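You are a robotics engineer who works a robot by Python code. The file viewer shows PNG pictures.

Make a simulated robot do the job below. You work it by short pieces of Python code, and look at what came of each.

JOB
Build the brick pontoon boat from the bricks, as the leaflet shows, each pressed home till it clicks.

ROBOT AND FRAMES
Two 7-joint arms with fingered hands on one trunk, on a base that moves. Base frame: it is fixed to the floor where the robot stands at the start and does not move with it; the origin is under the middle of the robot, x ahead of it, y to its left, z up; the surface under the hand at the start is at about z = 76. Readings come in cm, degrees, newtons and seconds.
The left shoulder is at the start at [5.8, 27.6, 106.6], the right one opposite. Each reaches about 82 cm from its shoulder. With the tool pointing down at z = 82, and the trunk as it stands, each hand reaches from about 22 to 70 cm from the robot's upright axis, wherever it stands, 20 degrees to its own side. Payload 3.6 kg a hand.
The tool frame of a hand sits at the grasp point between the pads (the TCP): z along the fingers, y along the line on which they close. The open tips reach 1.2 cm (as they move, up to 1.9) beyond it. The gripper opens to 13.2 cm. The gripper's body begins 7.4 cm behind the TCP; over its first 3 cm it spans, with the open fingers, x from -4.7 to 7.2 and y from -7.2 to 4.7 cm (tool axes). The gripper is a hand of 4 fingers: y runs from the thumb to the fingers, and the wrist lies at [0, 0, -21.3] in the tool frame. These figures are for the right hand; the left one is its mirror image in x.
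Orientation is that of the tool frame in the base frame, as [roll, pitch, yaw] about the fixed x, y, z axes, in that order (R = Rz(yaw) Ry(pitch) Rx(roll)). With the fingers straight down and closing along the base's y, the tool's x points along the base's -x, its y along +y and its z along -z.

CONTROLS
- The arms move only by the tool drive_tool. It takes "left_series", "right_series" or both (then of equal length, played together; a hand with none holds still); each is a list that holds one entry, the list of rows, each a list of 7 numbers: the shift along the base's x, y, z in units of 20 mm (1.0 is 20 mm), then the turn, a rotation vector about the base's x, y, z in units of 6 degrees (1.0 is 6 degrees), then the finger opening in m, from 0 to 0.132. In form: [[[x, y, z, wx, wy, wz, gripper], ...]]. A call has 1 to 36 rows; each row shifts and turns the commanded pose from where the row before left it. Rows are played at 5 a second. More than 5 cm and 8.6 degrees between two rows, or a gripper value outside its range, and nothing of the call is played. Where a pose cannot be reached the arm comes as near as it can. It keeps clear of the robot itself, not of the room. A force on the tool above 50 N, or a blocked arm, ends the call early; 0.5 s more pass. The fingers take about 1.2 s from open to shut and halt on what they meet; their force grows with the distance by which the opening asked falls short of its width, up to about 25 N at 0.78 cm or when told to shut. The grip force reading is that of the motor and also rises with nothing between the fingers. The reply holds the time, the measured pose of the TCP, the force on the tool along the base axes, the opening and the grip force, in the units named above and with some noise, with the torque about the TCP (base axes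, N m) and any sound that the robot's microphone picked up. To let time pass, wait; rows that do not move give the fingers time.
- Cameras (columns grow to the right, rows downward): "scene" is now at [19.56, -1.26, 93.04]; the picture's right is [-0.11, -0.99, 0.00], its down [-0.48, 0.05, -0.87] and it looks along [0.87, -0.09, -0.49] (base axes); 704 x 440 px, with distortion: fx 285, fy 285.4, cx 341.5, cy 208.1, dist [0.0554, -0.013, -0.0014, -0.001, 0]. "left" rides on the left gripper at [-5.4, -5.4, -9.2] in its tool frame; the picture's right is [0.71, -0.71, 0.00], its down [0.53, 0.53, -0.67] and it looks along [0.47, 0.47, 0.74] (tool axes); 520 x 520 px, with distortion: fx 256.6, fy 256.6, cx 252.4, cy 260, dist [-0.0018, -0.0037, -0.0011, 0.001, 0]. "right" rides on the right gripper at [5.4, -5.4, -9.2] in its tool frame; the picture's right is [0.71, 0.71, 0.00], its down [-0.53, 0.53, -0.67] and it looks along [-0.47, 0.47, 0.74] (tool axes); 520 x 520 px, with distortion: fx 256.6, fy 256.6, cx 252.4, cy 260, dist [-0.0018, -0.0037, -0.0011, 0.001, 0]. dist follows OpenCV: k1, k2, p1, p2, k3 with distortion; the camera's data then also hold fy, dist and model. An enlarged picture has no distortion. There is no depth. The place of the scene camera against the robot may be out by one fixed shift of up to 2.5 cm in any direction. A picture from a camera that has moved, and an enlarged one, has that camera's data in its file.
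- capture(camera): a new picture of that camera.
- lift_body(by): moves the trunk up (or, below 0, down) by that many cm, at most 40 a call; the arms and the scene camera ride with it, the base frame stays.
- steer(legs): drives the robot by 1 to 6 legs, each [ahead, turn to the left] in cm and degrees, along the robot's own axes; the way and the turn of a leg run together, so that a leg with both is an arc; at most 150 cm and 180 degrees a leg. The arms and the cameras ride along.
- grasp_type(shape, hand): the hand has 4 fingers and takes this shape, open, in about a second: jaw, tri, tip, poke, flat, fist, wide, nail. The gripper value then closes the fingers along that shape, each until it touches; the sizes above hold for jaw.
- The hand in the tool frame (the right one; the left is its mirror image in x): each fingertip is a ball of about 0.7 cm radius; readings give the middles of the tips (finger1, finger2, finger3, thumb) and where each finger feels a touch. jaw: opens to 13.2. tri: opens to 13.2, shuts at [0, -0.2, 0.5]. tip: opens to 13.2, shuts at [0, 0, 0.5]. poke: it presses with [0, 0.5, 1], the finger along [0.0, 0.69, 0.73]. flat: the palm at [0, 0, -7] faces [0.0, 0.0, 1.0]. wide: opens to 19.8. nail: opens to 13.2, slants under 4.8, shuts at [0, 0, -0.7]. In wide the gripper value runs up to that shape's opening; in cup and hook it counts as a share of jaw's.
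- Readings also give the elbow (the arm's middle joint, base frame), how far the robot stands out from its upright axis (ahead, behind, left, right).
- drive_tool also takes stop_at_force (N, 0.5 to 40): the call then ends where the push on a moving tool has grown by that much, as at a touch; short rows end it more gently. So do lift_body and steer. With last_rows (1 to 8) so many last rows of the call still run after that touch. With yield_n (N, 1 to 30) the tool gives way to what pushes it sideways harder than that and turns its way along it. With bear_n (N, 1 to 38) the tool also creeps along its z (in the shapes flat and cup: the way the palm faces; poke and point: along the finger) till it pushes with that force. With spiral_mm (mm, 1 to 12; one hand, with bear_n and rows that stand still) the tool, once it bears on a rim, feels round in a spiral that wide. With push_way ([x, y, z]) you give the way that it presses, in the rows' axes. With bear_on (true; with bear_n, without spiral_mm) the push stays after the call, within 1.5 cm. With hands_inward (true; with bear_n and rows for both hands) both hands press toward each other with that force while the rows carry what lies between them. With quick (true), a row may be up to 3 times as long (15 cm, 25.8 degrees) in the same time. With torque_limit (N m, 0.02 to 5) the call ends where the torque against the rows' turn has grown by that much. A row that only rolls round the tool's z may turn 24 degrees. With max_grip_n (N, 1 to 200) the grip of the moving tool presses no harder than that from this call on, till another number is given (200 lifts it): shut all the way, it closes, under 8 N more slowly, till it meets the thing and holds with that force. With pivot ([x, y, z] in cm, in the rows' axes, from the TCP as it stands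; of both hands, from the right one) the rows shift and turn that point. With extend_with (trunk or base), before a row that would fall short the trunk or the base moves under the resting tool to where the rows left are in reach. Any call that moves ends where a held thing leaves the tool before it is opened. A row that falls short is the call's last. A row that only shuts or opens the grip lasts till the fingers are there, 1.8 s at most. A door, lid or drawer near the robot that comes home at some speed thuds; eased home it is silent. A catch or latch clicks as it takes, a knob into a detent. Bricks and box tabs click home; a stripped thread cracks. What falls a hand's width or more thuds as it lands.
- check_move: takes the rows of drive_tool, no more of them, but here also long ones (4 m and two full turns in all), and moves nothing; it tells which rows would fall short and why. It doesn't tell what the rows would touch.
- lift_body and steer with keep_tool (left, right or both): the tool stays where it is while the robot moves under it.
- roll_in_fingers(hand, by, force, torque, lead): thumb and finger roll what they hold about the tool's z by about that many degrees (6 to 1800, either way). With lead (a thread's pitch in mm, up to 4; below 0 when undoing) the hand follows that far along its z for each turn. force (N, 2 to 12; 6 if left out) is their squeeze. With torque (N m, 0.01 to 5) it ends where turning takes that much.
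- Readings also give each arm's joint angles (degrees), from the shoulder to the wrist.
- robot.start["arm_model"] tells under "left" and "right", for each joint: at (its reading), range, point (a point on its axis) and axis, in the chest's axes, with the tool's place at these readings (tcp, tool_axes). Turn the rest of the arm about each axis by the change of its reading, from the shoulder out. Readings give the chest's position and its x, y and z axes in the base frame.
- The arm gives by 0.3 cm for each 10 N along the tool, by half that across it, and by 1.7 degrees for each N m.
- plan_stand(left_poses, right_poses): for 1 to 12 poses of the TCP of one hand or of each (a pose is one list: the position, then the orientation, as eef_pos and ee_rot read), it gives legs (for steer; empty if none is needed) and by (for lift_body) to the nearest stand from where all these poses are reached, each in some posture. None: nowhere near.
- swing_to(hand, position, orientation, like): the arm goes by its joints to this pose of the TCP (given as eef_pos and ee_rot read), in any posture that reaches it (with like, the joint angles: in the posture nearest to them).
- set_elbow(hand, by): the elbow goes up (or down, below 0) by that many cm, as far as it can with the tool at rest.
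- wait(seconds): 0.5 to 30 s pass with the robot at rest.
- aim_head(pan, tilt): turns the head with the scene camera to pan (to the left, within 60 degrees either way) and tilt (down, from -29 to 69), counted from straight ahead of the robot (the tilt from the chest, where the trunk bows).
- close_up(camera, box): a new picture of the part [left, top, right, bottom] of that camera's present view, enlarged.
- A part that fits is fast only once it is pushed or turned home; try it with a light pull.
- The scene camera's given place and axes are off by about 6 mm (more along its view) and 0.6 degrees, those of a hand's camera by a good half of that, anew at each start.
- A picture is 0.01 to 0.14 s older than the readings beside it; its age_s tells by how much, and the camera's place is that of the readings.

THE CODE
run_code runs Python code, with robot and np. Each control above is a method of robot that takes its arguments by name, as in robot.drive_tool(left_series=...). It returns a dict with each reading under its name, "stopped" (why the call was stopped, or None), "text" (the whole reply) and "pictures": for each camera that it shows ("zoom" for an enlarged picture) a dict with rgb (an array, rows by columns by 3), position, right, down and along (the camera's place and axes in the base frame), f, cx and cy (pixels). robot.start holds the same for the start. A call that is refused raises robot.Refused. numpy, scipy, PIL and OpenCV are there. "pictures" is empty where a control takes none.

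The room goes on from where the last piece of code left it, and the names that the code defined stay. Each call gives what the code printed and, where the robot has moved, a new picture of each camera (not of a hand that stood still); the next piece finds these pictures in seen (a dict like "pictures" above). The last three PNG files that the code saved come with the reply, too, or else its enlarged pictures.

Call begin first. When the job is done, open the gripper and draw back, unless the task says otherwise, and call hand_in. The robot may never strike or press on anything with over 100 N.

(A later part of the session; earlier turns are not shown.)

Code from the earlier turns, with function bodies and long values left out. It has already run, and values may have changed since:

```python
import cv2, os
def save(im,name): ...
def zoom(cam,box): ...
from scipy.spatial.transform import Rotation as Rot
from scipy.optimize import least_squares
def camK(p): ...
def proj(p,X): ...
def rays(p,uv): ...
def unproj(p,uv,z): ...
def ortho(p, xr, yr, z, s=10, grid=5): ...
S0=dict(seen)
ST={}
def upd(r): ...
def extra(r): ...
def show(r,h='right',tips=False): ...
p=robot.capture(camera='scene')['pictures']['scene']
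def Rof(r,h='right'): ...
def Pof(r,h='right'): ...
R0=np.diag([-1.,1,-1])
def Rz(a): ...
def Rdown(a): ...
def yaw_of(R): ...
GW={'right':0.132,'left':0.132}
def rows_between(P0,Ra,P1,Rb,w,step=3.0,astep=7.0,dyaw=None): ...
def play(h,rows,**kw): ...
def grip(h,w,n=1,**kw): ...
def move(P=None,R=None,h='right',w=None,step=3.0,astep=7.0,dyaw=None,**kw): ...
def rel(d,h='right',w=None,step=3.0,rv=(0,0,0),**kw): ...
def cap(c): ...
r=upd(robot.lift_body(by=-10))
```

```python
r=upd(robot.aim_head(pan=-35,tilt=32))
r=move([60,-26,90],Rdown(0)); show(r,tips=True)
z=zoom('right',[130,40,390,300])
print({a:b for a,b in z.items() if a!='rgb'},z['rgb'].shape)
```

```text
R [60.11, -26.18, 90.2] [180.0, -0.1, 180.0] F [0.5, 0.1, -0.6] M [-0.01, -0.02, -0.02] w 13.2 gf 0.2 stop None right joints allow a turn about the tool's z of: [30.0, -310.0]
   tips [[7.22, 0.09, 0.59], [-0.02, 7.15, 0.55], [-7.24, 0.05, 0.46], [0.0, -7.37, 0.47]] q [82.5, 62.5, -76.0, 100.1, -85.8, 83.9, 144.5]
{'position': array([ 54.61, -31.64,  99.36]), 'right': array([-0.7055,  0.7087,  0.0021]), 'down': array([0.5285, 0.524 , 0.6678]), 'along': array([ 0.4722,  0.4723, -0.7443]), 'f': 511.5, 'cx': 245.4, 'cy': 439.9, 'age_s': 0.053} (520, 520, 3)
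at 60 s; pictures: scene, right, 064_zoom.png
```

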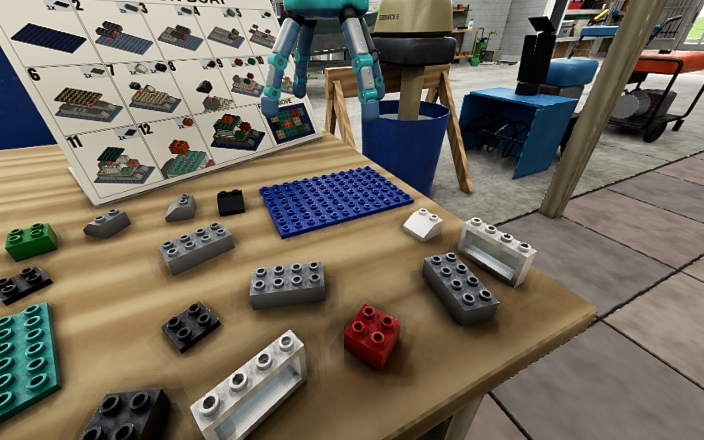

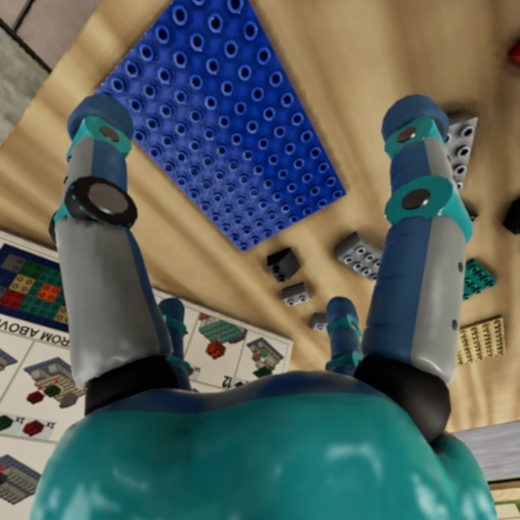

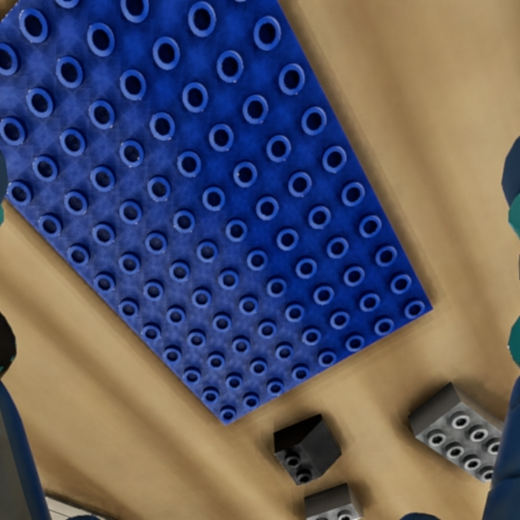

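```python
z1=z
save(ortho(z,(52,72),(-39,-15),77.1,s=32,grid=2),'o1.png')
z=zoom('scene',[395,200,475,262])
z=zoom('scene',[150,285,250,365])
```

```text
at 60 s; pictures: o1.png
```

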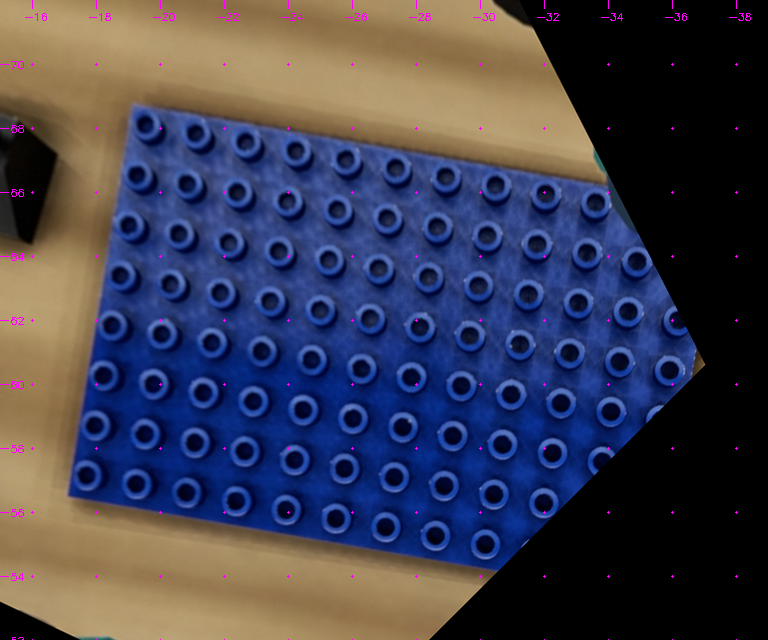

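```python
PIT=1.6; RIN=0.29; ROUT=0.47
SS=40
def ring_kernel(rin=RIN,rout=ROUT,wi=1.0,wo=0.6,sg=0.035):
    n=int(0.62*SS); g=np.arange(-n,n+1)/SS; r=np.hypot(*np.meshgrid(g,g))
    ki=(r-rin)/sg*np.exp(-0.5*((r-rin)/sg)**2)/np.maximum(r,0.05); ko=-(r-rout)/sg*np.exp(-0.5*((r-rout)/sg)**2)/np.maximum(r,0.05)
    ki-= (ki.sum()/np.abs(ki).sum())*np.abs(ki); ko-=(ko.sum()/np.abs(ko).sum())*np.abs(ko)
    k=wi*ki/np.abs(ki).sum()+wo*ko/np.abs(ko).sum()
    return k.astype(np.float32)
KER=ring_kernel()
def gray(p):
    if '_g' not in p:
        p['_g']=np.sqrt(p['rgb'].astype(np.float32).mean(2)+4)
    return p['_g']
def patch(p,c,ex,ey,half,img=None):
    n=int(half*SS); g=np.arange(-n,n+1)/SS
    U,V=np.meshgrid(g,g)
    X=c+U[...,None]*ex+V[...,None]*ey
    uv=proj(p,X).astype(np.float32)
    return cv2.remap(gray(p) if img is None else img,uv[...,0],uv[...,1],cv2.INTER_CUBIC,borderMode=cv2.BORDER_REPLICATE)
def inside(p,X,m=2):
    uv=proj(p,X); H,W=p['rgb'].shape[:2]
    return np.all((uv[...,0]>m)&(uv[...,0]<W-1-m)&(uv[...,1]>m)&(uv[...,1]<H-1-m))
def find_ring(p,c,R=np.eye(3),search=0.5):
    ex,ey=R[:,0],R[:,1]
    if not inside(p,np.array([c+0.5*ex,c-0.5*ex,c+0.5*ey,c-0.5*ey])): return None
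    P=patch(p,c,ex,ey,0.62+search)
    m=cv2.matchTemplate(P,KER,cv2.TM_CCORR)
    i,j=np.unravel_index(np.argmax(m),m.shape)
    if i in(0,m.shape[0]-1) or j in (0,m.shape[1]-1): return None
    di=0.5*(m[i-1,j]-m[i+1,j])/(m[i-1,j]-2*m[i,j]+m[i+1,j]); dj=0.5*(m[i,j-1]-m[i,j+1])/(m[i,j-1]-2*m[i,j]+m[i,j+1])
    o=(m.shape[0]-1)/2
    X=c+ex*(j+dj-o)/SS+ey*(i+di-o)/SS
    n=KER.shape[0]; sub=P[i:i+n,j:j+n]; wgt=np.abs(KER)>0.1*np.abs(KER).max()
    ncc=np.corrcoef(sub[wgt],KER[wgt])[0,1]
    return proj(p,X),float(m[i,j]),ncc,X
def grid(nx,ny,z=0):
    return np.array([[(i-(nx-1)/2)*PIT,(j-(ny-1)/2)*PIT,z] for i in range(nx) for j in range(ny)])
def snap(box=None,h='right'):
    r=upd(robot.wait(seconds=0.5))
    p=cap(h) if box is None else zoom(h,box)
    p['tcp']=Pof(r,h); p['Rt']=Rof(r,h); p['q']=r[h+'_joint angles']; p['base']=r['robot x, y, heading']
    return p
def box_for(X,h='right',margin=12,minsz=87,p=None):
    p=p or cap(h); uv=proj(p,np.asarray(X,float).reshape(-1,3)); H,W=p['rgb'].shape[:2]
    lo=np.maximum(uv.min(0)-margin,0); hi=np.minimum(uv.max(0)+margin,[W,H]); c=(lo+hi)/2
    sx=max(hi[0]-lo[0],(hi[1]-lo[1])*W/H,minsz*W/520); sx=min(sx,W); sy=sx*H/W
    l=np.clip(c[0]-sx/2,0,W-sx); t=np.clip(c[1]-sy/2,0,H-sy)
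    return [int(l),int(t),int(l+sx),int(t+sy)]
# plate frame: long axis = local x
PL=dict(c=np.array([61.3,-27.2,77.1]),yaw=-99.6)
G=grid(12,8)@Rz(PL['yaw']).T+PL['c']
im=z1['rgb'].copy(); sc=[]
for g in G:
    f=find_ring(z1,g,search=0.7)
    if f: cv2.circle(im,tuple(int(round(v)) for v in f[0]),1,(255,255,0) if f[2]>0.5 else (255,0,0),-1); sc.append([f[1],f[2],*(f[3]-g)[:2]])
save(im,'o1.png'); sc=np.array(sc); print(len(sc),np.percentile(sc,[5,25,50,75,95],axis=0).round(2))
```

```text
83 [[ 1.98  0.56 -0.2  -0.09]
 [ 2.28  0.63 -0.18 -0.06]
 [ 2.57  0.69 -0.16 -0.01]
 [ 3.01  0.76 -0.13  0.04]
 [ 3.3   0.79 -0.1   0.07]]
at 60 s; pictures: o1.png
```

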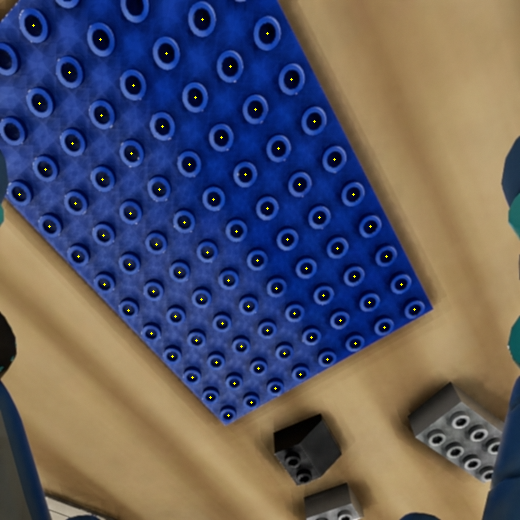

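```python
CAL=[]
YAW={'right':0.0}
def goyaw(P,a,tilt=(0,0,0),h='right',**kw):
    R=Rot.from_rotvec(tilt,degrees=True).as_matrix()@Rdown(a)
    cur=yaw_of(Rof(ST,h)); cur=cur+360*round((YAW.get(h,0)-cur)/360)
    r=move(P,R,h=h,dyaw=a-cur,**kw); YAW[h]=a
    return r
views=[((60,-26,90),0,(0,0,0)),((61,-27,84),0,(0,0,0)),((61,-27,86),0,(15,0,0)),((61,-27,86),0,(0,-15,0)),((61,-27,86),0,(-14,0,0)),
       ((61,-27,85),45,(0,0,0)),((61,-27,85),90,(0,0,0)),((61,-27,87),90,(0,-15,0)),((61,-27,85),135,(0,0,0)),((61,-27,85),180,(0,0,0)),((60,-27,87),180,(14,0,0)),
       ((61,-27,85),225,(0,0,0)),((61,-27,85),270,(0,0,0)),((58,-24,90),270,(0,-10,0))]
for P,a,t in views:
    r=goyaw(P,a,t)
    if r['stopped']: print(r['text']); break
    p0=snap(); p=snap([110,20,410,320]); CAL+= [p0,p]
    print(P,a,t,p['tcp'],np.round(Rot.from_matrix(p['Rt']@(Rot.from_rotvec(t,degrees=True).as_matrix()@Rdown(a)).T).as_rotvec(degrees=True),2),p['q'])
save(np.vstack([np.hstack([cv2.resize(p['rgb'],(200,200),interpolation=cv2.INTER_AREA) for p in CAL[1::2][k:k+7]]) for k in (0,7)]),'o1.png')
```

```text
(60, -26, 90) 0 (0, 0, 0) [ 60.06 -25.84  90.05] [ 0.   0.1 -0. ] [82.4, 62.2, -76.1, 100.3, -86.0, 83.7, 144.9]
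(61, -27, 84) 0 (0, 0, 0) [ 60.78 -27.14  83.88] [ 0.   0.1 -0. ] [76.6, 60.1, -78.5, 97.0, -91.1, 78.1, 142.6]
(61, -27, 86) 0 (15, 0, 0) [ 61.17 -27.01  85.96] [ 0.1 -0.5 -0.2] [71.6, 66.2, -71.5, 96.4, -80.4, 70.8, 132.4]
(61, -27, 86) 0 (0, -15, 0) [ 60.8  -26.9   86.03] [-0.19  0.1  -0.15] [75.6, 66.3, -77.0, 111.3, -105.7, 72.1, 154.3]
(61, -27, 86) 0 (-14, 0, 0) [ 61.11 -26.83  85.9 ] [ 0.2  0.3 -0. ] [82.2, 53.7, -81.3, 95.3, -96.1, 90.5, 148.6]
(61, -27, 85) 45 (0, 0, 0) [ 61.05 -26.94  85.07] [-0.07 -0.35  0.1 ] [77.2, 60.4, -77.8, 96.9, -90.6, 79.0, 97.3]
(61, -27, 85) 90 (0, 0, 0) [ 60.95 -27.21  85.  ] [ 0.   0.2 -0.1] [76.7, 60.3, -77.3, 96.6, -90.5, 79.5, 52.1]
(61, -27, 87) 90 (0, -15, 0) [ 61.07 -26.96  87.01] [ 0.   0.1 -0.2] [76.1, 66.8, -76.4, 111.3, -104.7, 72.6, 63.7]
(61, -27, 85) 135 (0, 0, 0) [ 61.   -26.89  85.  ] [0.14 0.14 0.1 ] [80.2, 61.2, -80.2, 97.4, -88.2, 78.4, 7.4]
(61, -27, 85) 180 (0, 0, 0) [ 60.98 -27.12  85.06] [-0.   0.1  0.2] [79.5, 61.3, -79.1, 97.5, -88.8, 79.1, -37.9]
(60, -27, 87) 180 (14, 0, 0) [ 60.16 -26.91  86.89] [-0.2 -0.4 -0. ] [74.7, 68.4, -73.9, 99.9, -79.4, 71.0, -45.4]
(61, -27, 85) 225 (0, 0, 0) [ 60.86 -26.95  85.03] [ 0.    0.42 -0.2 ] [78.0, 60.8, -77.6, 97.4, -89.5, 79.9, -82.3]
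(61, -27, 85) 270 (0, 0, 0) [ 60.89 -27.19  85.04] [ 0.3  0.1 -0.2] [78.6, 61.2, -78.3, 97.4, -89.1, 79.2, -127.7]
(58, -24, 90) 270 (0, -10, 0) [ 57.95 -23.87  90.06] [-0.  -0.1  0. ] [82.6, 65.6, -76.0, 114.9, -96.0, 78.9, -112.2]
at 95 s; pictures: scene, right, o1.png
```

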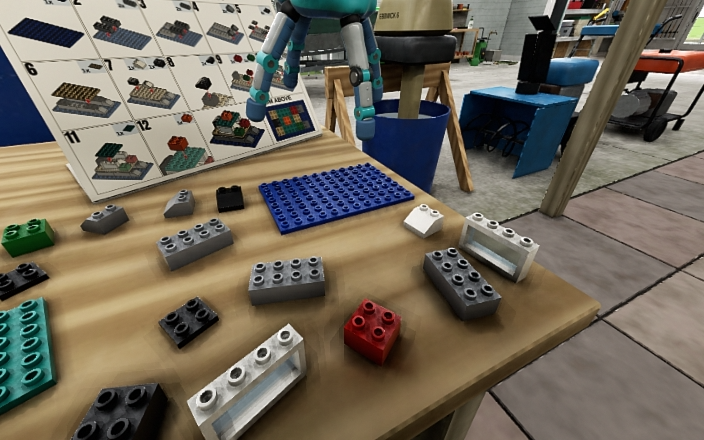

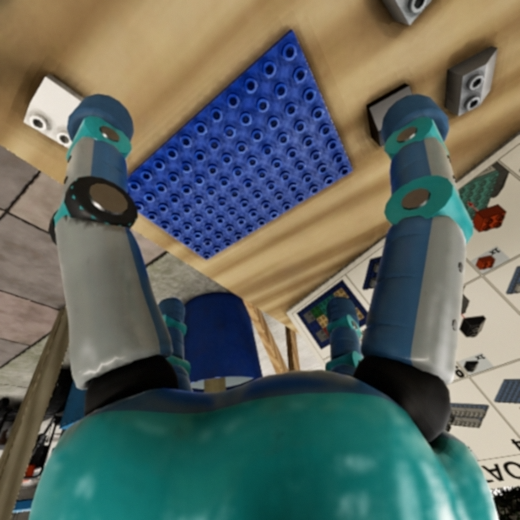

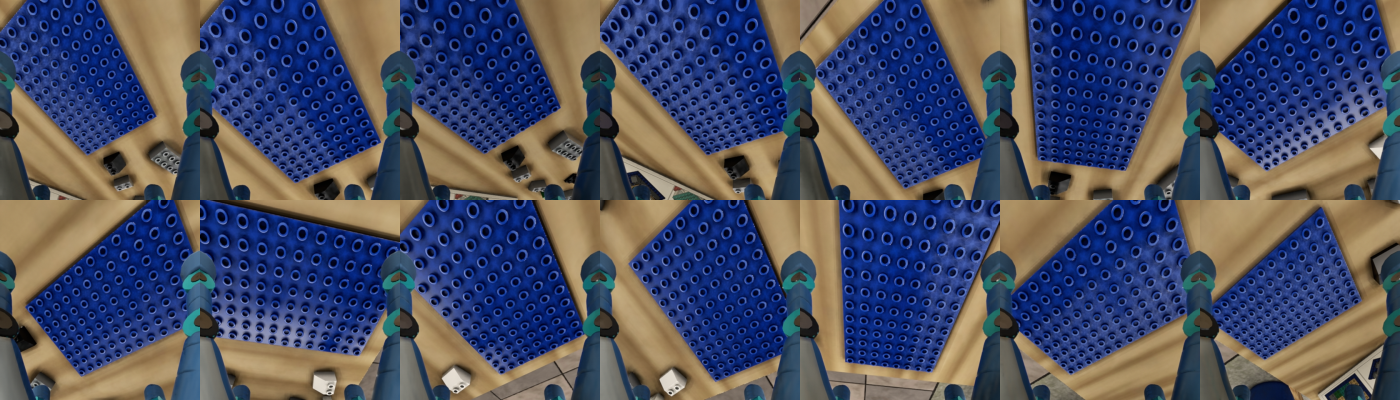

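```python
def Tm(R,t):
    T=np.eye(4);T[:3,:3]=R;T[:3,3]=t;return T
def T6(v): return Tm(Rot.from_rotvec(v[3:],degrees=True).as_matrix(),v[:3])
def v6(T): return np.r_[T[:3,3],Rot.from_matrix(T[:3,:3]).as_rotvec(degrees=True)]
def camT(p):
    K,d,R,c=camK(p); return Tm(R.T,c)
def withT(p,T):
    q=dict(p); q['position']=T[:3,3].copy(); q['right'],q['down'],q['along']=T[:3,0].copy(),T[:3,1].copy(),T[:3,2].copy(); return q
def app(T,X): return np.asarray(X,float)@T[:3,:3].T+T[:3,3]
inv=np.linalg.inv
def detect(p,T,L,search=0.6,thr=0.45):
    out=[];uv=[];gray(p)
    for k,l in enumerate(L):
        f=find_ring(p,app(T,l),T[:3,:3],search)
        if f and f[2]>thr: out.append(k);uv.append(f[0])
    return np.array(out,int),np.array(uv).reshape(-1,2)
def pnp(p,T,L,search=(0.7,0.25),thr=0.45):
    for s in search:
        idx,uv=detect(p,T,L,s,thr)
        f=lambda v:(proj(p,app(T@T6(v),L[idx]))-uv).ravel()
        sol=least_squares(f,np.zeros(6),loss='soft_l1',f_scale=0.5); T=T@T6(sol.x)
    e=np.linalg.norm(sol.fun.reshape(-1,2),axis=1)
    return T,idx,uv,e
Tp0=Tm(Rz(-99.6),[61.15,-27.2,77.0]); L0=grid(12,8)
res=[]
for p in CAL:
    T,idx,uv,e=pnp(p,Tp0,L0); res.append(T); p['obs']=(idx,uv,e)
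    print(len(idx),np.median(e).round(2),v6(inv(Tp0)@T).round(2), v6(inv(Tm(p['Rt'],p['tcp']))@camT(p))[:3].round(2))
```

```text
67 0.09 [-0.08  0.08 -0.18  0.69 -0.15 -0.01] [ 5.5  -5.52 -9.06]
88 0.07 [-0.1   0.08 -0.18  0.48 -0.14  0.  ] [ 5.51 -5.52 -9.06]
73 0.11 [-0.2  -0.   -0.22  0.6  -0.06 -0.02] [ 5.43 -5.41 -9.14]
85 0.1 [-0.22  0.01 -0.21  0.51  0.01  0.01] [ 5.49 -5.28 -9.11]
66 0.1 [-0.11  0.07 -0.2   0.52 -0.08 -0.17] [ 5.5  -5.4  -9.18]
75 0.07 [-0.13  0.07 -0.19  0.47 -0.02 -0.16] [ 5.49 -5.4  -9.18]
76 0.09 [-0.16  0.09 -0.34  0.57 -0.07 -0.16] [ 5.39 -5.37 -8.96]
82 0.07 [-0.18  0.08 -0.33  0.46 -0.07 -0.13] [ 5.37 -5.37 -8.96]
79 0.09 [-0.04 -0.   -0.24  0.57 -0.08  0.09] [ 5.51 -5.52 -9.09]
93 0.07 [-0.04  0.   -0.26  0.43 -0.1   0.09] [ 5.51 -5.53 -9.09]
76 0.07 [ 0.09 -0.   -0.19  0.51  0.32 -0.1 ] [ 5.66 -5.57 -9.07]
85 0.08 [ 0.09 -0.01 -0.18  0.37  0.37 -0.06] [ 5.66 -5.57 -9.07]
55 0.09 [ 0.2   0.06 -0.2   0.39  0.5  -0.05] [ 5.51 -5.36 -9.1 ]
73 0.08 [ 0.2   0.05 -0.17  0.22  0.46 -0.02] [ 5.51 -5.36 -9.1 ]
72 0.09 [ 0.09  0.08 -0.18  0.27  0.49 -0.  ] [ 5.36 -5.46 -9.24]
90 0.07 [ 0.07 -0.02 -0.25  0.06  0.36  0.08] [ 5.41 -5.28 -9.13]
55 0.09 [-0.03  0.13 -0.26 -0.21  0.32 -0.05] [ 5.32 -5.43 -9.04]
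75 0.08 [-0.02  0.13 -0.23 -0.32  0.34 -0.06] [ 5.32 -5.43 -9.04]
71 0.07 [ 0.19  0.13 -0.24 -0.4   0.06 -0.06] [ 5.23 -5.3  -9.05]
84 0.1 [ 0.2   0.15 -0.22 -0.49  0.06 -0.05] [ 5.23 -5.3  -9.05]
79 0.07 [ 0.06  0.07 -0.27 -0.44  0.1  -0.04] [ 5.12 -5.29 -9.08]
89 0.1 [ 0.08  0.07 -0.27 -0.48  0.08 -0.02] [ 5.12 -5.3  -9.07]
73 0.11 [-0.1   0.25 -0.29 -0.45 -0.12 -0.15] [ 5.29 -5.48 -9.02]
86 0.12 [-0.09  0.26 -0.29 -0.46 -0.2  -0.13] [ 5.29 -5.48 -9.01]
72 0.08 [-0.03  0.26 -0.1  -0.03 -0.54 -0.14] [ 5.29 -5.51 -9.2 ]
88 0.07 [-0.03  0.29 -0.09 -0.07 -0.56 -0.12] [ 5.41 -5.43 -9.22]
51 0.09 [-0.19  0.21 -0.05 -0.08 -0.41 -0.23] [ 5.47 -5.42 -9.14]
93 0.08 [-0.19  0.24 -0.06 -0.03 -0.46 -0.21] [ 5.47 -5.42 -9.13]
at 95 s; pictures: none, as the robot has not moved
```

```python
def toolT(p): return Tm(p['Rt'],p['tcp'])
Tcp=[inv(camT(p))@T for p,T in zip(CAL,res)]  # plate in camera
Tnom=Tm(Rot.from_matrix(np.array([[0.7071,0.7071,0],[-0.526,0.526,-0.668],[-0.4723,0.4723,0.7443]]).T).as_matrix(),[5.4,-5.4,-9.2])
def fit(mode,sel):
    def f(v):
        out=[]
        for k in sel:
            p=CAL[k]; A=camT(p)@T6(v[:6]) if mode=='cam' else toolT(p)@Tnom@T6(v[:6])
            M=Tcp[k].copy(); M[:3,3]*=v[12]
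            e=v6(inv(Tp0@T6(v[6:12]))@A@M); out.append(np.r_[e[:3],e[3:]*0.3])
        return np.concatenate(out)
    s=least_squares(f,np.r_[np.zeros(12),1.0]); return s
for mode in('cam','tool'):
    s=fit(mode,range(1,28,2)); print(mode,s.x.round(3)); print(s.fun.reshape(-1,6).std(0).round(3)); print(s.fun.reshape(-1,6).round(2))
for k in range(6):
    r=upd(robot.wait(seconds=1)); p=cap('right'); print(r['right_eef_pos'],r['right_ee_rot'],p['position'],p['along'],r['right_joint angles'],r['chest position'])
```

```text
cam [-0.26   0.123 -0.239  0.221  0.241  0.381 -0.006  0.122 -0.211 -0.002
  0.003 -0.184  1.013]
[0.085 0.048 0.052 0.015 0.017 0.015]
[[ 0.03  0.02 -0.04 -0.   -0.02  0.02]
 [-0.09 -0.01  0.02  0.01  0.02  0.02]
 [ 0.02  0.03 -0.02 -0.01  0.01  0.01]
 [-0.05  0.01 -0.09 -0.01  0.01 -0.01]
 [ 0.05 -0.03 -0.02 -0.   -0.01  0.01]
 [ 0.11  0.02  0.04 -0.01  0.02  0.  ]
 [ 0.11  0.05  0.05  0.05 -0.01  0.01]
 [-0.   -0.06 -0.02 -0.   -0.02  0.01]
 [-0.16  0.03 -0.01 -0.01 -0.02  0.  ]
 [ 0.1  -0.06  0.01 -0.   -0.    0.  ]
 [ 0.02 -0.11 -0.03 -0.01  0.   -0.02]
 [-0.1   0.   -0.06 -0.02  0.03 -0.02]
 [ 0.07  0.06  0.13  0.   -0.02 -0.02]
 [-0.1   0.04  0.05  0.01  0.01 -0.02]]
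tool [-0.211 -0.07   0.027  0.212  0.043  0.618 -0.064  0.224 -0.343  0.037
  0.008 -0.542  1.008]
[0.064 0.038 0.034 0.022 0.016 0.02 ]
[[-0.06  0.    0.01 -0.01 -0.01  0.01]
 [ 0.08 -0.   -0.03 -0.01  0.01  0.01]
 [-0.03  0.02 -0.09 -0.04  0.04 -0.03]
 [ 0.05 -0.06  0.03  0.01  0.01 -0.03]
 [-0.01  0.03 -0.03  0.05  0.01 -0.01]
 [-0.09 -0.04  0.02  0.02 -0.03  0.01]
 [ 0.07 -0.05  0.03  0.02 -0.02  0.02]
 [-0.01 -0.   -0.02 -0.03 -0.   -0.03]
 [-0.02 -0.01  0.03 -0.01 -0.01  0.04]
 [ 0.02 -0.01  0.03 -0.01  0.01  0.  ]
 [-0.12  0.09 -0.01  0.01  0.01  0.01]
 [-0.04  0.06  0.02 -0.02 -0.01  0.01]
 [ 0.11  0.01 -0.01  0.01  0.   -0.03]
 [ 0.04 -0.03  0.02 -0.02 -0.    0.01]]
[57.96, -23.87, 90.07] [169.8, 0.0, 90.0] [ 51.01 -18.4   98.11] [ 0.5963 -0.4716 -0.6496] [82.7, 65.6, -76.0, 114.9, -96.0, 78.9, -112.2] [13.23, 0.09, 109.75]
[57.96, -23.87, 90.06] [169.8, 0.0, 90.0] [ 51.01 -18.4   98.11] [ 0.5962 -0.4717 -0.6496] [82.6, 65.6, -76.0, 114.9, -96.0, 78.9, -112.2] [13.23, 0.09, 109.75]
[57.96, -23.87, 90.06] [169.8, 0.0, 90.0] [ 51.01 -18.4   98.11] [ 0.5962 -0.4717 -0.6496] [82.6, 65.6, -76.0, 114.9, -96.0, 78.9, -112.2] [13.23, 0.09, 109.75]
[57.96, -23.87, 90.07] [169.8, 0.0, 90.0] [ 51.01 -18.4   98.11] [ 0.5962 -0.4717 -0.6496] [82.6, 65.6, -76.0, 114.9, -96.0, 78.9, -112.2] [13.23, 0.09, 109.75]
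[57.96, -23.87, 90.07] [169.8, 0.0, 90.0] [ 51.01 -18.4   98.11] [ 0.5962 -0.4717 -0.6496] [82.6, 65.6, -76.0, 114.9, -96.0, 78.9, -112.2] [13.23, 0.09, 109.75]
[57.96, -23.87, 90.06] [169.8, 0.0, 90.0] [ 51.01 -18.4   98.11] [ 0.5962 -0.4717 -0.6496] [82.7, 65.6, -76.0, 114.9, -96.0, 78.9, -112.2] [13.23, 0.09, 109.75]
at 101 s; pictures: scene
```

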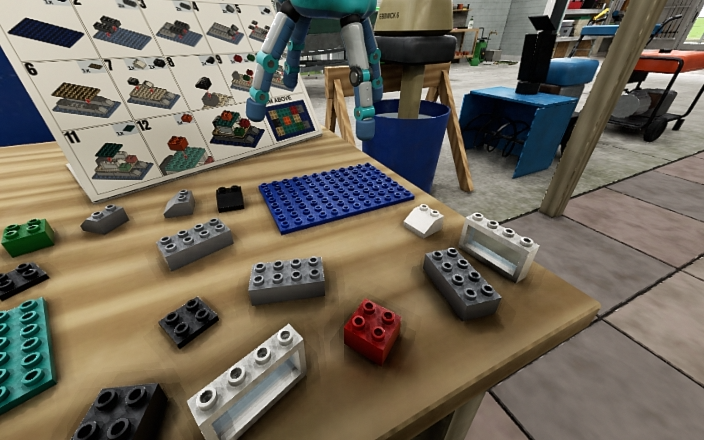

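```python
def fit2(mode):
    def f(v):
        out=[]
        for k in range(1,28,2):
            p=CAL[k]; A=camT(p)@T6(v[:6]) if mode=='cam' else toolT(p)@Tnom@T6(v[:6])
            e=v6(inv(Tp0@T6(v[6:12]))@A@Tcp[k]); out.append(np.r_[e[:3],e[3:]*0.3])
        return np.concatenate(out)
    return least_squares(f,np.zeros(12))
s1=fit2('cam'); s2=fit2('tool'); print(s1.x.round(3),s1.fun.std(),s2.x.round(3),s2.fun.std())
DC=T6(s1.x[:6]); TC=Tnom@T6(s2.x[:6]); print(TC.round(3))
print((Tp0@T6(s1.x[6:])).round(3),(Tp0@T6(s2.x[6:])).round(3))
def calib(p):  # camera pose from the tool reading and the calibrated mount
    gray(p); return withT(p,toolT(p)@TC)
r=goyaw([55,-20,90],180)
r=upd(robot.grasp_type(shape='tip',hand='right'))
r=goyaw([49.3,-14,86],65.4,w=0.055); show(r,tips=True)
r=move([49.3,-14,83],Rdown(65.4)); show(r)
bx=box_for([[49.3+a,-14+b,c] for a in(-3,3) for b in(-3.5,3.5) for c in (75.7,78)]); print(bx)
pA=calib(snap(bx))
```

```text
[-0.26   0.111 -0.075  0.22   0.258  0.363 -0.012  0.113 -0.105 -0.001
  0.002 -0.159] 0.04773726467173368 [-0.211 -0.078  0.136  0.211  0.055  0.605 -0.067  0.218 -0.273  0.038
  0.007 -0.525] 0.03684742046514461
[[ 7.020e-01 -5.350e-01 -4.700e-01  5.227e+00]
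 [ 7.120e-01  5.200e-01  4.710e-01 -5.526e+00]
 [-8.000e-03 -6.650e-01  7.470e-01 -9.047e+00]
 [ 0.000e+00  0.000e+00  0.000e+00  1.000e+00]]
[[ -0.17    0.986   0.     61.263]
 [ -0.986  -0.17   -0.    -27.207]
 [ -0.     -0.      1.     76.895]
 [  0.      0.      0.      1.   ]] [[-1.7600e-01  9.8400e-01 -1.0000e-03  6.1376e+01]
 [-9.8400e-01 -1.7600e-01 -0.0000e+00 -2.7170e+01]
 [-0.0000e+00  1.0000e-03  1.0000e+00  7.6727e+01]
 [ 0.0000e+00  0.0000e+00  0.0000e+00  1.0000e+00]]
R [49.32, -14.05, 86.31] [179.5, -0.2, -114.6] F [0.4, 0.0, 0.5] M [0.02, -0.04, -0.01] w 5.44 gf 0.1 stop None right joints allow a turn about the tool's z of: [60.0, -280.0]
   tips [[9.41, 0.03, -0.67], [0.01, 3.43, 0.48], [-9.59, 0.0, -0.91], [-0.1, -3.5, 0.52]] q [82.6, 49.9, -77.1, 119.8, -92.5, 83.5, 111.2]
R [49.45, -14.08, 82.84] [-179.5, 0.0, -114.7] F [1.1, 0.3, 0.2] M [-0.03, -0.03, 0.03] w 5.44 gf 0.0 stop None right joints allow a turn about the tool's z of: [60.0, -280.0]
[175, 104, 342, 270]
at 110 s; pictures: scene, right, 158_zoom.png
```

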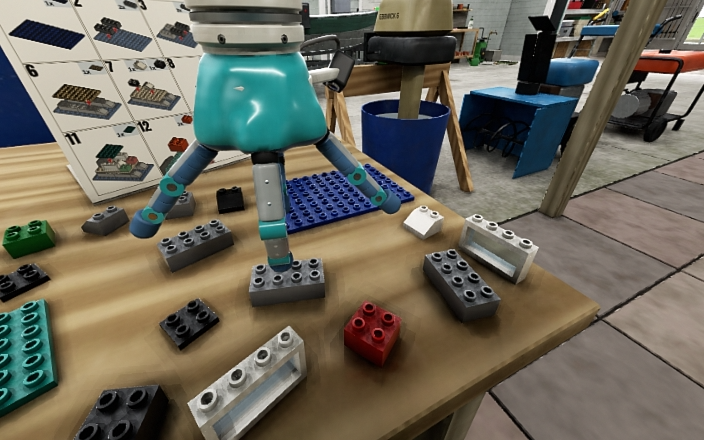

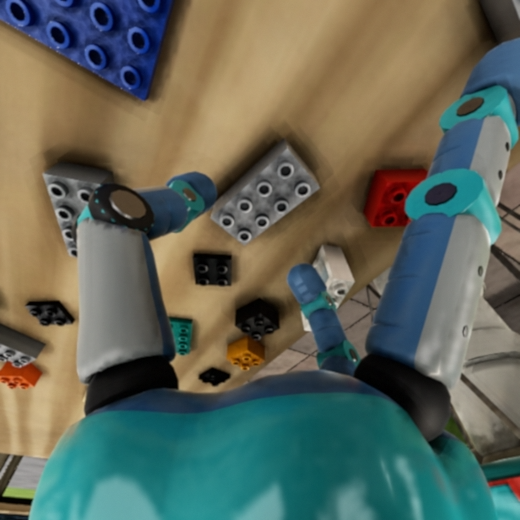

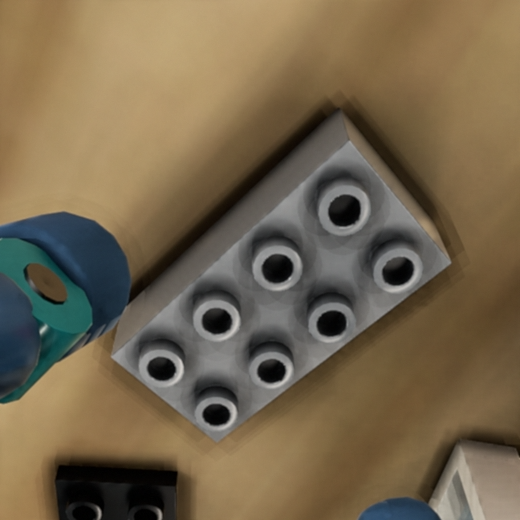

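```python
DIM=dict(H=1.92,HP=0.64,SH=0.40,gap=0.015,lip=0.7,flat=0.0)
def model(kind,D=None):
    D=D or DIM; g=D['gap']
    nx,ny,h={'b24':(4,2,D['H']),'b22':(2,2,D['H']),'p22':(2,2,D['HP']),'slope':(2,2,D['H']),'tan':(8,6,D['HP']),'teal':(4,6,D['HP']),'base':(12,8,D['HP']),'win':(4,1,2*D['H'])}[kind]
    a=nx*0.8-g;b=ny*0.8-g
    prof=[(-a,0),(a,0),(a,h),(-a,h)] if kind!='slope' else [(-a,0),(a,0),(a,D['lip']),(D['flat'],h),(-a,h)]
    n=len(prof); E=[]
    nor=[]
    for k in range(n):
        d=np.subtract(prof[(k+1)%n],prof[k]); nn=np.array([d[1],0,-d[0]]); nor.append(nn/np.linalg.norm(nn))
    for k in range(n):
        x,z=prof[k];x2,z2=prof[(k+1)%n]
        E.append((np.array([x,-b,z]),np.array([x,b,z]),nor[k],nor[k-1]))
        for s in(-1,1): E.append((np.array([x,s*b,z]),np.array([x2,s*b,z2]),nor[k],np.array([0,s,0.])))
    S=grid(nx,ny,h+D['SH'])
    if kind=='slope': S=S[S[:,0]<0]
    return dict(E=E,S=S,h=h,a=a,b=b,kind=kind)
def edge_pts(M,ds=0.2,E0=None):
    X=[];Dn=[];N1=[];N2=[]
    for k,(A,B,n1,n2) in enumerate(M['E']):
        L=np.linalg.norm(B-A); L0=L if E0 is None else np.linalg.norm(E0[k][1]-E0[k][0]); n=max(2,int(L0/ds))
        for t in (np.arange(n)+0.5)/n:
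            X.append(A+(B-A)*t);Dn.append((B-A)/L);N1.append(n1);N2.append(n2)
    return map(np.array,(X,Dn,N1,N2))
def colimg(p):
    if '_c' not in p: p['_c']=cv2.GaussianBlur(np.sqrt(p['rgb'].astype(np.float32)+4),(0,0),0.8)
    return p['_c']
def edge_obs(p,T,M,win,minv=0.08,ming=0.12,occ=None,skip_bottom=False):
    X,Dn,N1,N2=edge_pts(M); c=app(inv(T),np.array(p['position'])); v=c-X; dist=np.linalg.norm(v,axis=1); v/=dist[:,None]
    d1=(N1*v).sum(1); d2=(N2*v).sum(1)
    vis=np.maximum(d1,d2)>minv
    # edges seen past the part's own studs
    for s in M['S']:
        for dz in (0,DIM['SH']/2,DIM['SH']):
            q=s-[0,0,dz]; t=(q[2]-X[:,2])/np.where(np.abs(v[:,2])<1e-6,1e-6,v[:,2]); hit=X+v*t[:,None]
            vis&=~((t>-1e-6)&(np.linalg.norm(hit[:,:2]-q[:2],axis=1)<ROUT+0.08))
    if skip_bottom: vis&=X[:,2]>0.05
    Xw=app(T,X); uv=proj(p,Xw); tn=proj(p,app(T,X+0.01*Dn))-uv; ln=np.linalg.norm(tn,axis=1); tn/=np.maximum(ln,1e-9)[:,None]; nr=np.c_[-tn[:,1],tn[:,0]]
    H,W=p['rgb'].shape[:2]; vis&=(uv[:,0]>4)&(uv[:,0]<W-5)&(uv[:,1]>4)&(uv[:,1]<H-5)
    if occ is not None: vis&=~occ(Xw,np.array(p['position']))
    idx=np.where(vis)[0]
    if len(idx)==0: return idx,np.zeros((0,2)),np.zeros((0,2)),np.zeros(0)
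    wp=max(3,int(win*p['f']/np.median(dist))); s=np.arange(-wp-1,wp+2)
    prof=0
    for o in(-2,-1,0,1,2):
        q=(uv[idx,None]+s[None,:,None]*nr[idx,None]+o*tn[idx,None]).astype(np.float32)
        prof=prof+cv2.remap(colimg(p),q[...,0],q[...,1],cv2.INTER_LINEAR,borderMode=cv2.BORDER_REPLICATE)/5
    G=np.linalg.norm(prof[:,2:]-prof[:,:-2],axis=2)/2; ss=s[1:-1]
    Gw=G*np.exp(-0.5*(ss/(wp*0.8))**2); loc=np.zeros_like(G,bool); loc[:,1:-1]=(G[:,1:-1]>=G[:,:-2])&(G[:,1:-1]>=G[:,2:])
    k=np.argmax(Gw*loc,1); ar=np.arange(len(k)); ok=loc[ar,k]&(G[ar,k]>ming); k=np.clip(k,1,len(ss)-2)
    den=G[ar,k-1]-2*G[ar,k]+G[ar,k+1]; off=ss[k]+np.clip(0.5*(G[ar,k-1]-G[ar,k+1])/np.where(np.abs(den)<1e-9,-1e-9,den),-1,1)
    return idx[ok],(uv[idx]+off[:,None]*nr[idx])[ok],nr[idx][ok],np.clip(G[ar,k][ok]/0.6,0.3,1)
def stud_obs(p,T,M,search,occ=None,thr=0.45):
    idx,uv=detect(p,T,M['S'],search,thr)
    if occ is not None and len(idx):
        ok=~occ(app(T,M['S'][idx]),np.array(p['position']),0.3); idx,uv=idx[ok],uv[ok]
    return idx,uv
def fitpose(ps,T,kind,free=(0,1,2,3,4,5),wins=(0.5,0.25,0.12,0.08),occ=None,prior=None,ws=2.0,skip_bottom=False,verbose=False):
    M=model(kind); X=next(edge_pts(M)); free=list(free); T0=T.copy(); v=np.zeros(6)
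    for win in wins:
        ob=[(edge_obs(p,T,M,win,occ=occ,skip_bottom=skip_bottom),stud_obs(p,T,M,min(0.7,win*1.4+0.05),occ),np.linalg.norm(T[:3,3]-p['position'])/p['f']*100) for p in ps]
        def f(x):
            v=np.zeros(6); v[free]=x; Tn=T0@T6(v); out=[]
            for p,((ei,eu,en,ew),(si,su),sc) in zip(ps,ob):
                if len(ei): out.append(((proj(p,app(Tn,X[ei]))-eu)*en).sum(1)*sc*ew)
                if len(si): out+= [(proj(p,app(Tn,M['S'][si]))-su).ravel()*sc]*int(ws*ws)
            if prior is not None: out+=[v/np.array(prior)]*1
            return np.concatenate(out)
        s=least_squares(f,v[free],loss='cauchy',f_scale=max(1.0,win*12)); v[free]=s.x; T=T0@T6(v)
    info=dict(ne=[len(o[0][0]) for o in ob],ns=[len(o[1][0]) for o in ob],med=round(float(np.median(np.abs(s.fun)))/10,3),inl=round(float(np.mean(np.abs(s.fun)<2.5)),2),ob=ob)
    if verbose: print(kind,{k:v for k,v in info.items() if k!='ob'})
    return T,info
def draw(p,items,im=None,col=(255,255,0),gain=None):
    if im is None:
        im=p['rgb'].copy()
        if gain: im=(255*(im/255.)**gain).astype(np.uint8)
    for T,kind in items:
        M=model(kind); X,Dn,N1,N2=edge_pts(M,0.12); c=app(inv(T),np.array(p['position'])); v=c-X
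        vis=np.maximum((N1*v).sum(1),(N2*v).sum(1))>0
        an=np.linspace(0,2*np.pi,12,endpoint=False)
        C=np.concatenate([s+ROUT*np.c_[np.cos(an),np.sin(an),0*an] for s in M['S']])
        for u in proj(p,app(T,np.r_[X[vis],C])):
            x,y=int(round(u[0])),int(round(u[1]))
            if 0<=x<im.shape[1] and 0<=y<im.shape[0]: im[y,x]=col
    return im
def xyzy(T):
    e=Rot.from_matrix(T[:3,:3]).as_euler('xyz',degrees=True); return np.r_[T[:3,3],e].round(2)
ZT=75.75
T,info=fitpose([pA],Tm(Rz(-114.6),[49.3,-14,ZT]),'b24',verbose=True); print(xyzy(T))
# free dims
def fitdims(ps,T,kind,keys):
    M0=model(kind)
    ob=[(edge_obs(p,T,M0,0.15),stud_obs(p,T,M0,0.2)) for p in ps]
    def f(x):
        D=dict(DIM); D.update(dict(zip(keys,x[6:]))); M=model(kind,D); X=next(edge_pts(M,E0=M0['E'])); Tn=T@T6(x[:6]); out=[]
        for p,((ei,eu,en,ew),(si,su)) in zip(ps,ob):
            out.append(((proj(p,app(Tn,X[ei]))-eu)*en).sum(1)*ew); out+=[(proj(p,app(Tn,M['S'][si]))-su).ravel()]*4
        return np.concatenate(out)
    s=least_squares(f,np.r_[np.zeros(6),[DIM[k] for k in keys]],loss='cauchy',f_scale=0.7)
    print(dict(zip(keys,s.x[6:].round(3))),xyzy(T@T6(s.x[:6])),np.median(np.abs(s.fun)).round(2))
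    return s
fitdims([pA],T,'b24',['H','SH','gap'])
ps=zoom('scene',box_for(app(T,[[a,b,c] for a in(-3.2,3.2) for b in(-1.6,1.6) for c in(0,2.3)]),'scene'))
T2,info=fitpose([ps],T,'b24',wins=(0.8,0.8,0.5,0.25,0.12,0.08),verbose=True); print(xyzy(T2))
fitdims([ps],T2,'b24',['H','SH','gap'])
save(draw(pA,[(T,'b24')]),'o1.png'); save(draw(ps,[(T2,'b24')]),'o2.png')
```

```text
b24 {'ne': [137], 'ns': [8], 'med': 0.092, 'inl': 0.72}
[  49.14  -13.95   75.64    6.73    1.1  -116.97]
{'H': np.float64(2.504), 'SH': np.float64(0.468), 'gap': np.float64(0.041)} [  48.99  -13.84   75.05    1.69    1.42 -117.01] 0.41
b24 {'ne': [121], 'ns': [7], 'med': 0.045, 'inl': 0.85}
[  47.28  -13.39   77.27   -1.26   -0.5  -116.13]
{'H': np.float64(1.966), 'SH': np.float64(0.413), 'gap': np.float64(0.02)} [  47.32  -13.41   77.23   -0.25   -0.47 -116.14] 0.1
at 110 s; pictures: o1.png, o2.png
```

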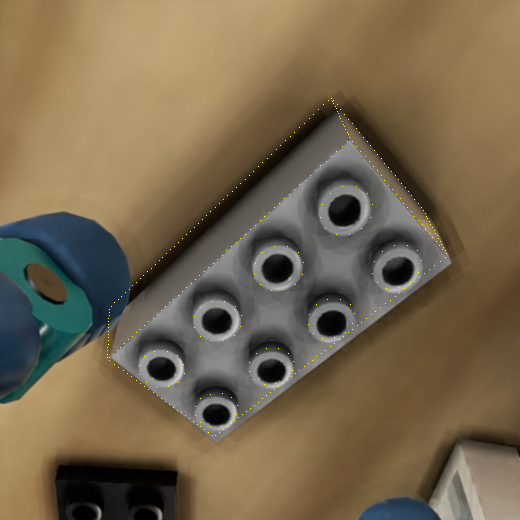

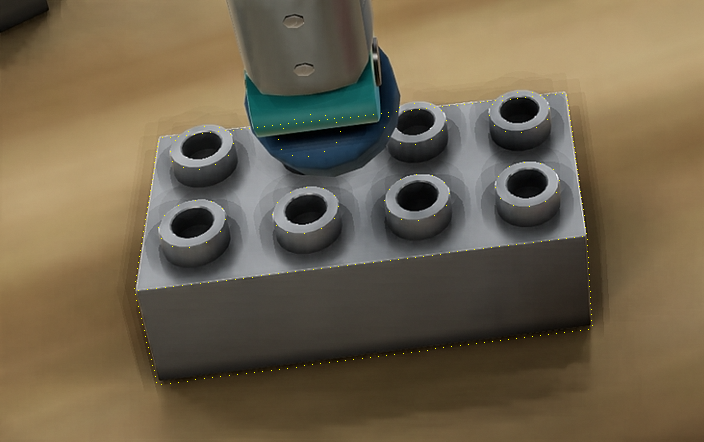

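```python
def fitdims(ps,T,kind,keys,skip_bottom=False,win=0.15):
    M0=model(kind)
    ob=[(edge_obs(p,T,M0,win,skip_bottom=skip_bottom),stud_obs(p,T,M0,0.25)) for p in ps]
    def f(x):
        D=dict(DIM); D.update(dict(zip(keys,x[6:]))); M=model(kind,D); X=next(edge_pts(M,E0=M0['E'])); Tn=T@T6(x[:6]); out=[]
        for p,((ei,eu,en,ew),(si,su)) in zip(ps,ob):
            out.append(((proj(p,app(Tn,X[ei]))-eu)*en).sum(1)*ew); out+=[(proj(p,app(Tn,M['S'][si]))-su).ravel()]*4
        return np.concatenate(out)
    s=least_squares(f,np.r_[np.zeros(6),[DIM[k] for k in keys]],loss='cauchy',f_scale=0.7)
    print({k:float(v) for k,v in zip(keys,s.x[6:].round(3))},xyzy(T@T6(s.x[:6])),np.median(np.abs(s.fun)).round(2))
    return s
DIM['SH']=0.44
T,info=fitpose([pA],Tm(Rz(-114.6),[49.3,-14,ZT]),'b24',free=(0,1,2,5),skip_bottom=True,verbose=True); print(xyzy(T))
fitdims([pA],T,'b24',['SH','gap'],True)
T_,info=fitpose([pA],T,'b24',skip_bottom=True,wins=(0.12,0.08),verbose=True); print(xyzy(T_))
fitdims([ps],T2,'b24',['H','SH','gap'])
off=T2[:3,3]-T[:3,3]; print('scene off',off)
save(draw(pA,[(T,'b24')]),'o1.png')
def sc_view(c,rad=2.2,h=2.4):
    p=zoom('scene',box_for([np.array(c)+off+[a,b,z] for a in(-rad,rad) for b in(-rad,rad) for z in(0,h)],'scene',margin=5)); gray(p); p['position']=p['position']-off; return p
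pb=sc_view([50.2,-6.1,T[2,3]])
Tb,info=fitpose([pb],Tm(Rz(15),[50.2,-6.1,T[2,3]]),'p22',free=(0,1,2,5),wins=(0.6,0.5,0.25,0.12),verbose=True); print(xyzy(Tb))
fitdims([pb],Tb,'p22',['HP','SH'])
save(draw(pb,[(Tb,'p22')],gain=0.6),'o2.png')
pw=sc_view([48.5,-31.3,T[2,3]]); save(pw['rgb'],'o3.png')
```

```text
b24 {'ne': [91], 'ns': [0], 'med': 0.045, 'inl': 0.89}
[  49.48  -14.5    76.71    0.      0.   -116.45]
{'SH': -1.351, 'gap': 0.051} [  49.5   -14.58   76.9    -0.98   -0.19 -116.43] 0.17
b24 {'ne': [92], 'ns': [0], 'med': 0.043, 'inl': 0.88}
[  49.5   -14.53   76.74    0.5    -0.16 -116.43]
{'H': 1.966, 'SH': 0.413, 'gap': 0.02} [  47.32  -13.41   77.23   -0.24   -0.47 -116.14] 0.1
scene off [-2.20198305  1.11210381  0.56223546]
p22 {'ne': [91], 'ns': [4], 'med': 0.098, 'inl': 0.64}
[51.22 -6.35 76.22  0.    0.   16.61]
{'HP': 0.606, 'SH': 0.426} [50.97 -6.38 76.5  -1.04  0.7  15.87] 0.29
at 110 s; pictures: o1.png, o2.png, o3.png
```

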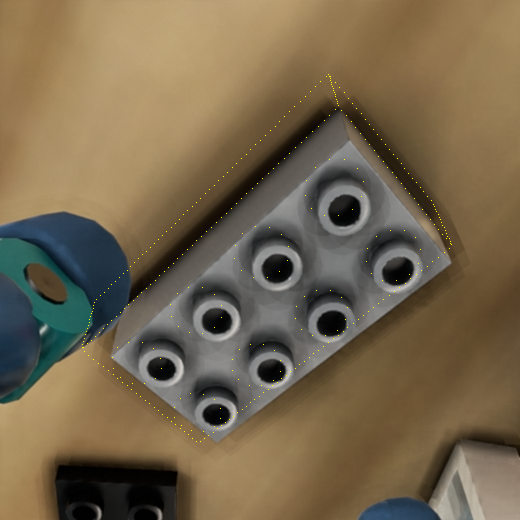

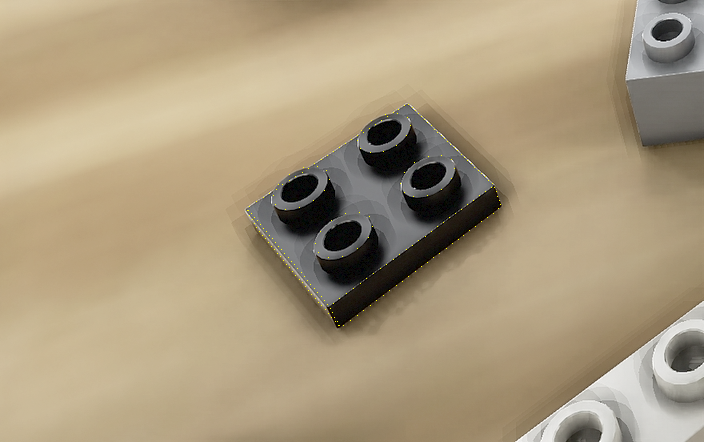

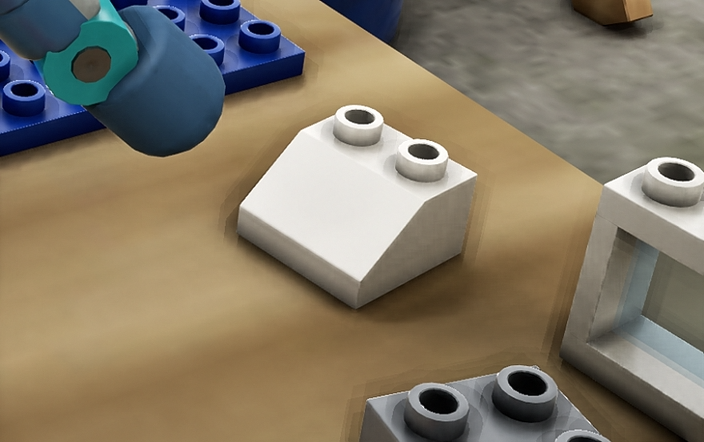

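```python
def coarse(p,T,kind,rng=0.9,yr=6,ys=1.5):
    # joint template search over x, y, yaw in the plane of the stud tops
    M=model(kind); S=M['S']; half=max(M['a'],M['b'])+rng+0.9
    c=app(T,[0,0,S[0,2]]); P=patch(p,c,T[:3,0],T[:3,1],half)
    resp=cv2.filter2D(P,-1,KER); n=P.shape[0]//2
    g=np.arange(-int(rng*SS),int(rng*SS)+1); best=(-1e9,)
    for a in np.arange(-yr,yr+1e-6,ys):
        Sa=S@Rz(a).T; tot=0
        for s in Sa:
            i=int(round(n+s[1]*SS)); j=int(round(n+s[0]*SS)); tot=tot+resp[np.ix_(np.clip(i+g,0,2*n),np.clip(j+g,0,2*n))]
        i,j=np.unravel_index(np.argmax(tot),tot.shape)
        if tot[i,j]>best[0]: best=(tot[i,j],a,g[j]/SS,g[i]/SS)
    return T@T6(np.array([best[2],best[3],0,0,0,best[1]]))
def locate(p,T,kind,free=(0,1,2,5),occ=None,rng=0.9,yr=8,prior=None,skip_bottom=True,verbose=True):
    T=coarse(p,T,kind,rng,yr)
    M=model(kind); fr=list(free); T0=T.copy()
    si,su=stud_obs(p,T,M,0.25,occ)
    if len(si)>=4:
        def f(x):
            v=np.zeros(6); v[fr]=x; return np.r_[(proj(p,app(T0@T6(v),M['S'][si]))-su).ravel(),v[2:5]/[0.2,2,2]]
        s=least_squares(f,np.zeros(len(fr)),loss='soft_l1'); v=np.zeros(6); v[fr]=s.x; T=T0@T6(v)
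    return fitpose([p],T,kind,free=free,wins=(0.15,0.1,0.08),occ=occ,prior=prior,skip_bottom=skip_bottom,verbose=verbose)
DIM['SH']=0.42
T,info=locate(pA,Tm(Rz(-114.6),[49.3,-14,ZT]),'b24'); print(xyzy(T))
fitdims([pA],T,'b24',['SH','gap'],True)
T_,info=fitpose([pA],T,'b24',skip_bottom=True,wins=(0.12,0.08),verbose=True); print(xyzy(T_))
off=T2[:3,3]-T[:3,3]; print('scene off',off)
save(draw(pA,[(T,'b24')]),'o1.png')
pw=sc_view([48.5,-31.3,T[2,3]])
Tw=coarse(pw,Tm(Rz(90),[48.5,-31.3,T[2,3]]),'slope',1.5,10)
Tw,info=fitpose([pw],Tw,'slope',free=(0,1,2,5),wins=(0.25,0.15,0.1),verbose=True); print(xyzy(Tw))
fitdims([pw],Tw,'slope',['SH','lip','flat','H'],win=0.25)
save(draw(pw,[(Tw,'slope')],col=(255,0,0)),'o2.png')
```

```text
b24 {'ne': [114], 'ns': [8], 'med': 0.045, 'inl': 0.98}
[  48.88  -13.84   75.65    0.      0.   -116.47]
{'SH': 0.399, 'gap': 0.032} [ 4.8900e+01 -1.3890e+01  7.5740e+01 -3.0000e-02 -1.0000e-01 -1.1641e+02] 0.1
b24 {'ne': [114], 'ns': [8], 'med': 0.047, 'inl': 0.99}
[ 4.8880e+01 -1.3840e+01  7.5650e+01  8.0000e-02  1.3000e-01 -1.1651e+02]
scene off [-1.59838762  0.44962416  1.6219049 ]
slope {'ne': [104], 'ns': [2], 'med': 0.028, 'inl': 0.86}
[ 48.44 -31.4   75.54   0.     0.    90.76]
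{'SH': 0.419, 'lip': 0.661, 'flat': -0.022, 'H': 1.898} [ 48.35 -31.29  75.64   0.38   0.17  90.4 ] 0.1
at 110 s; pictures: o1.png, o2.png
```

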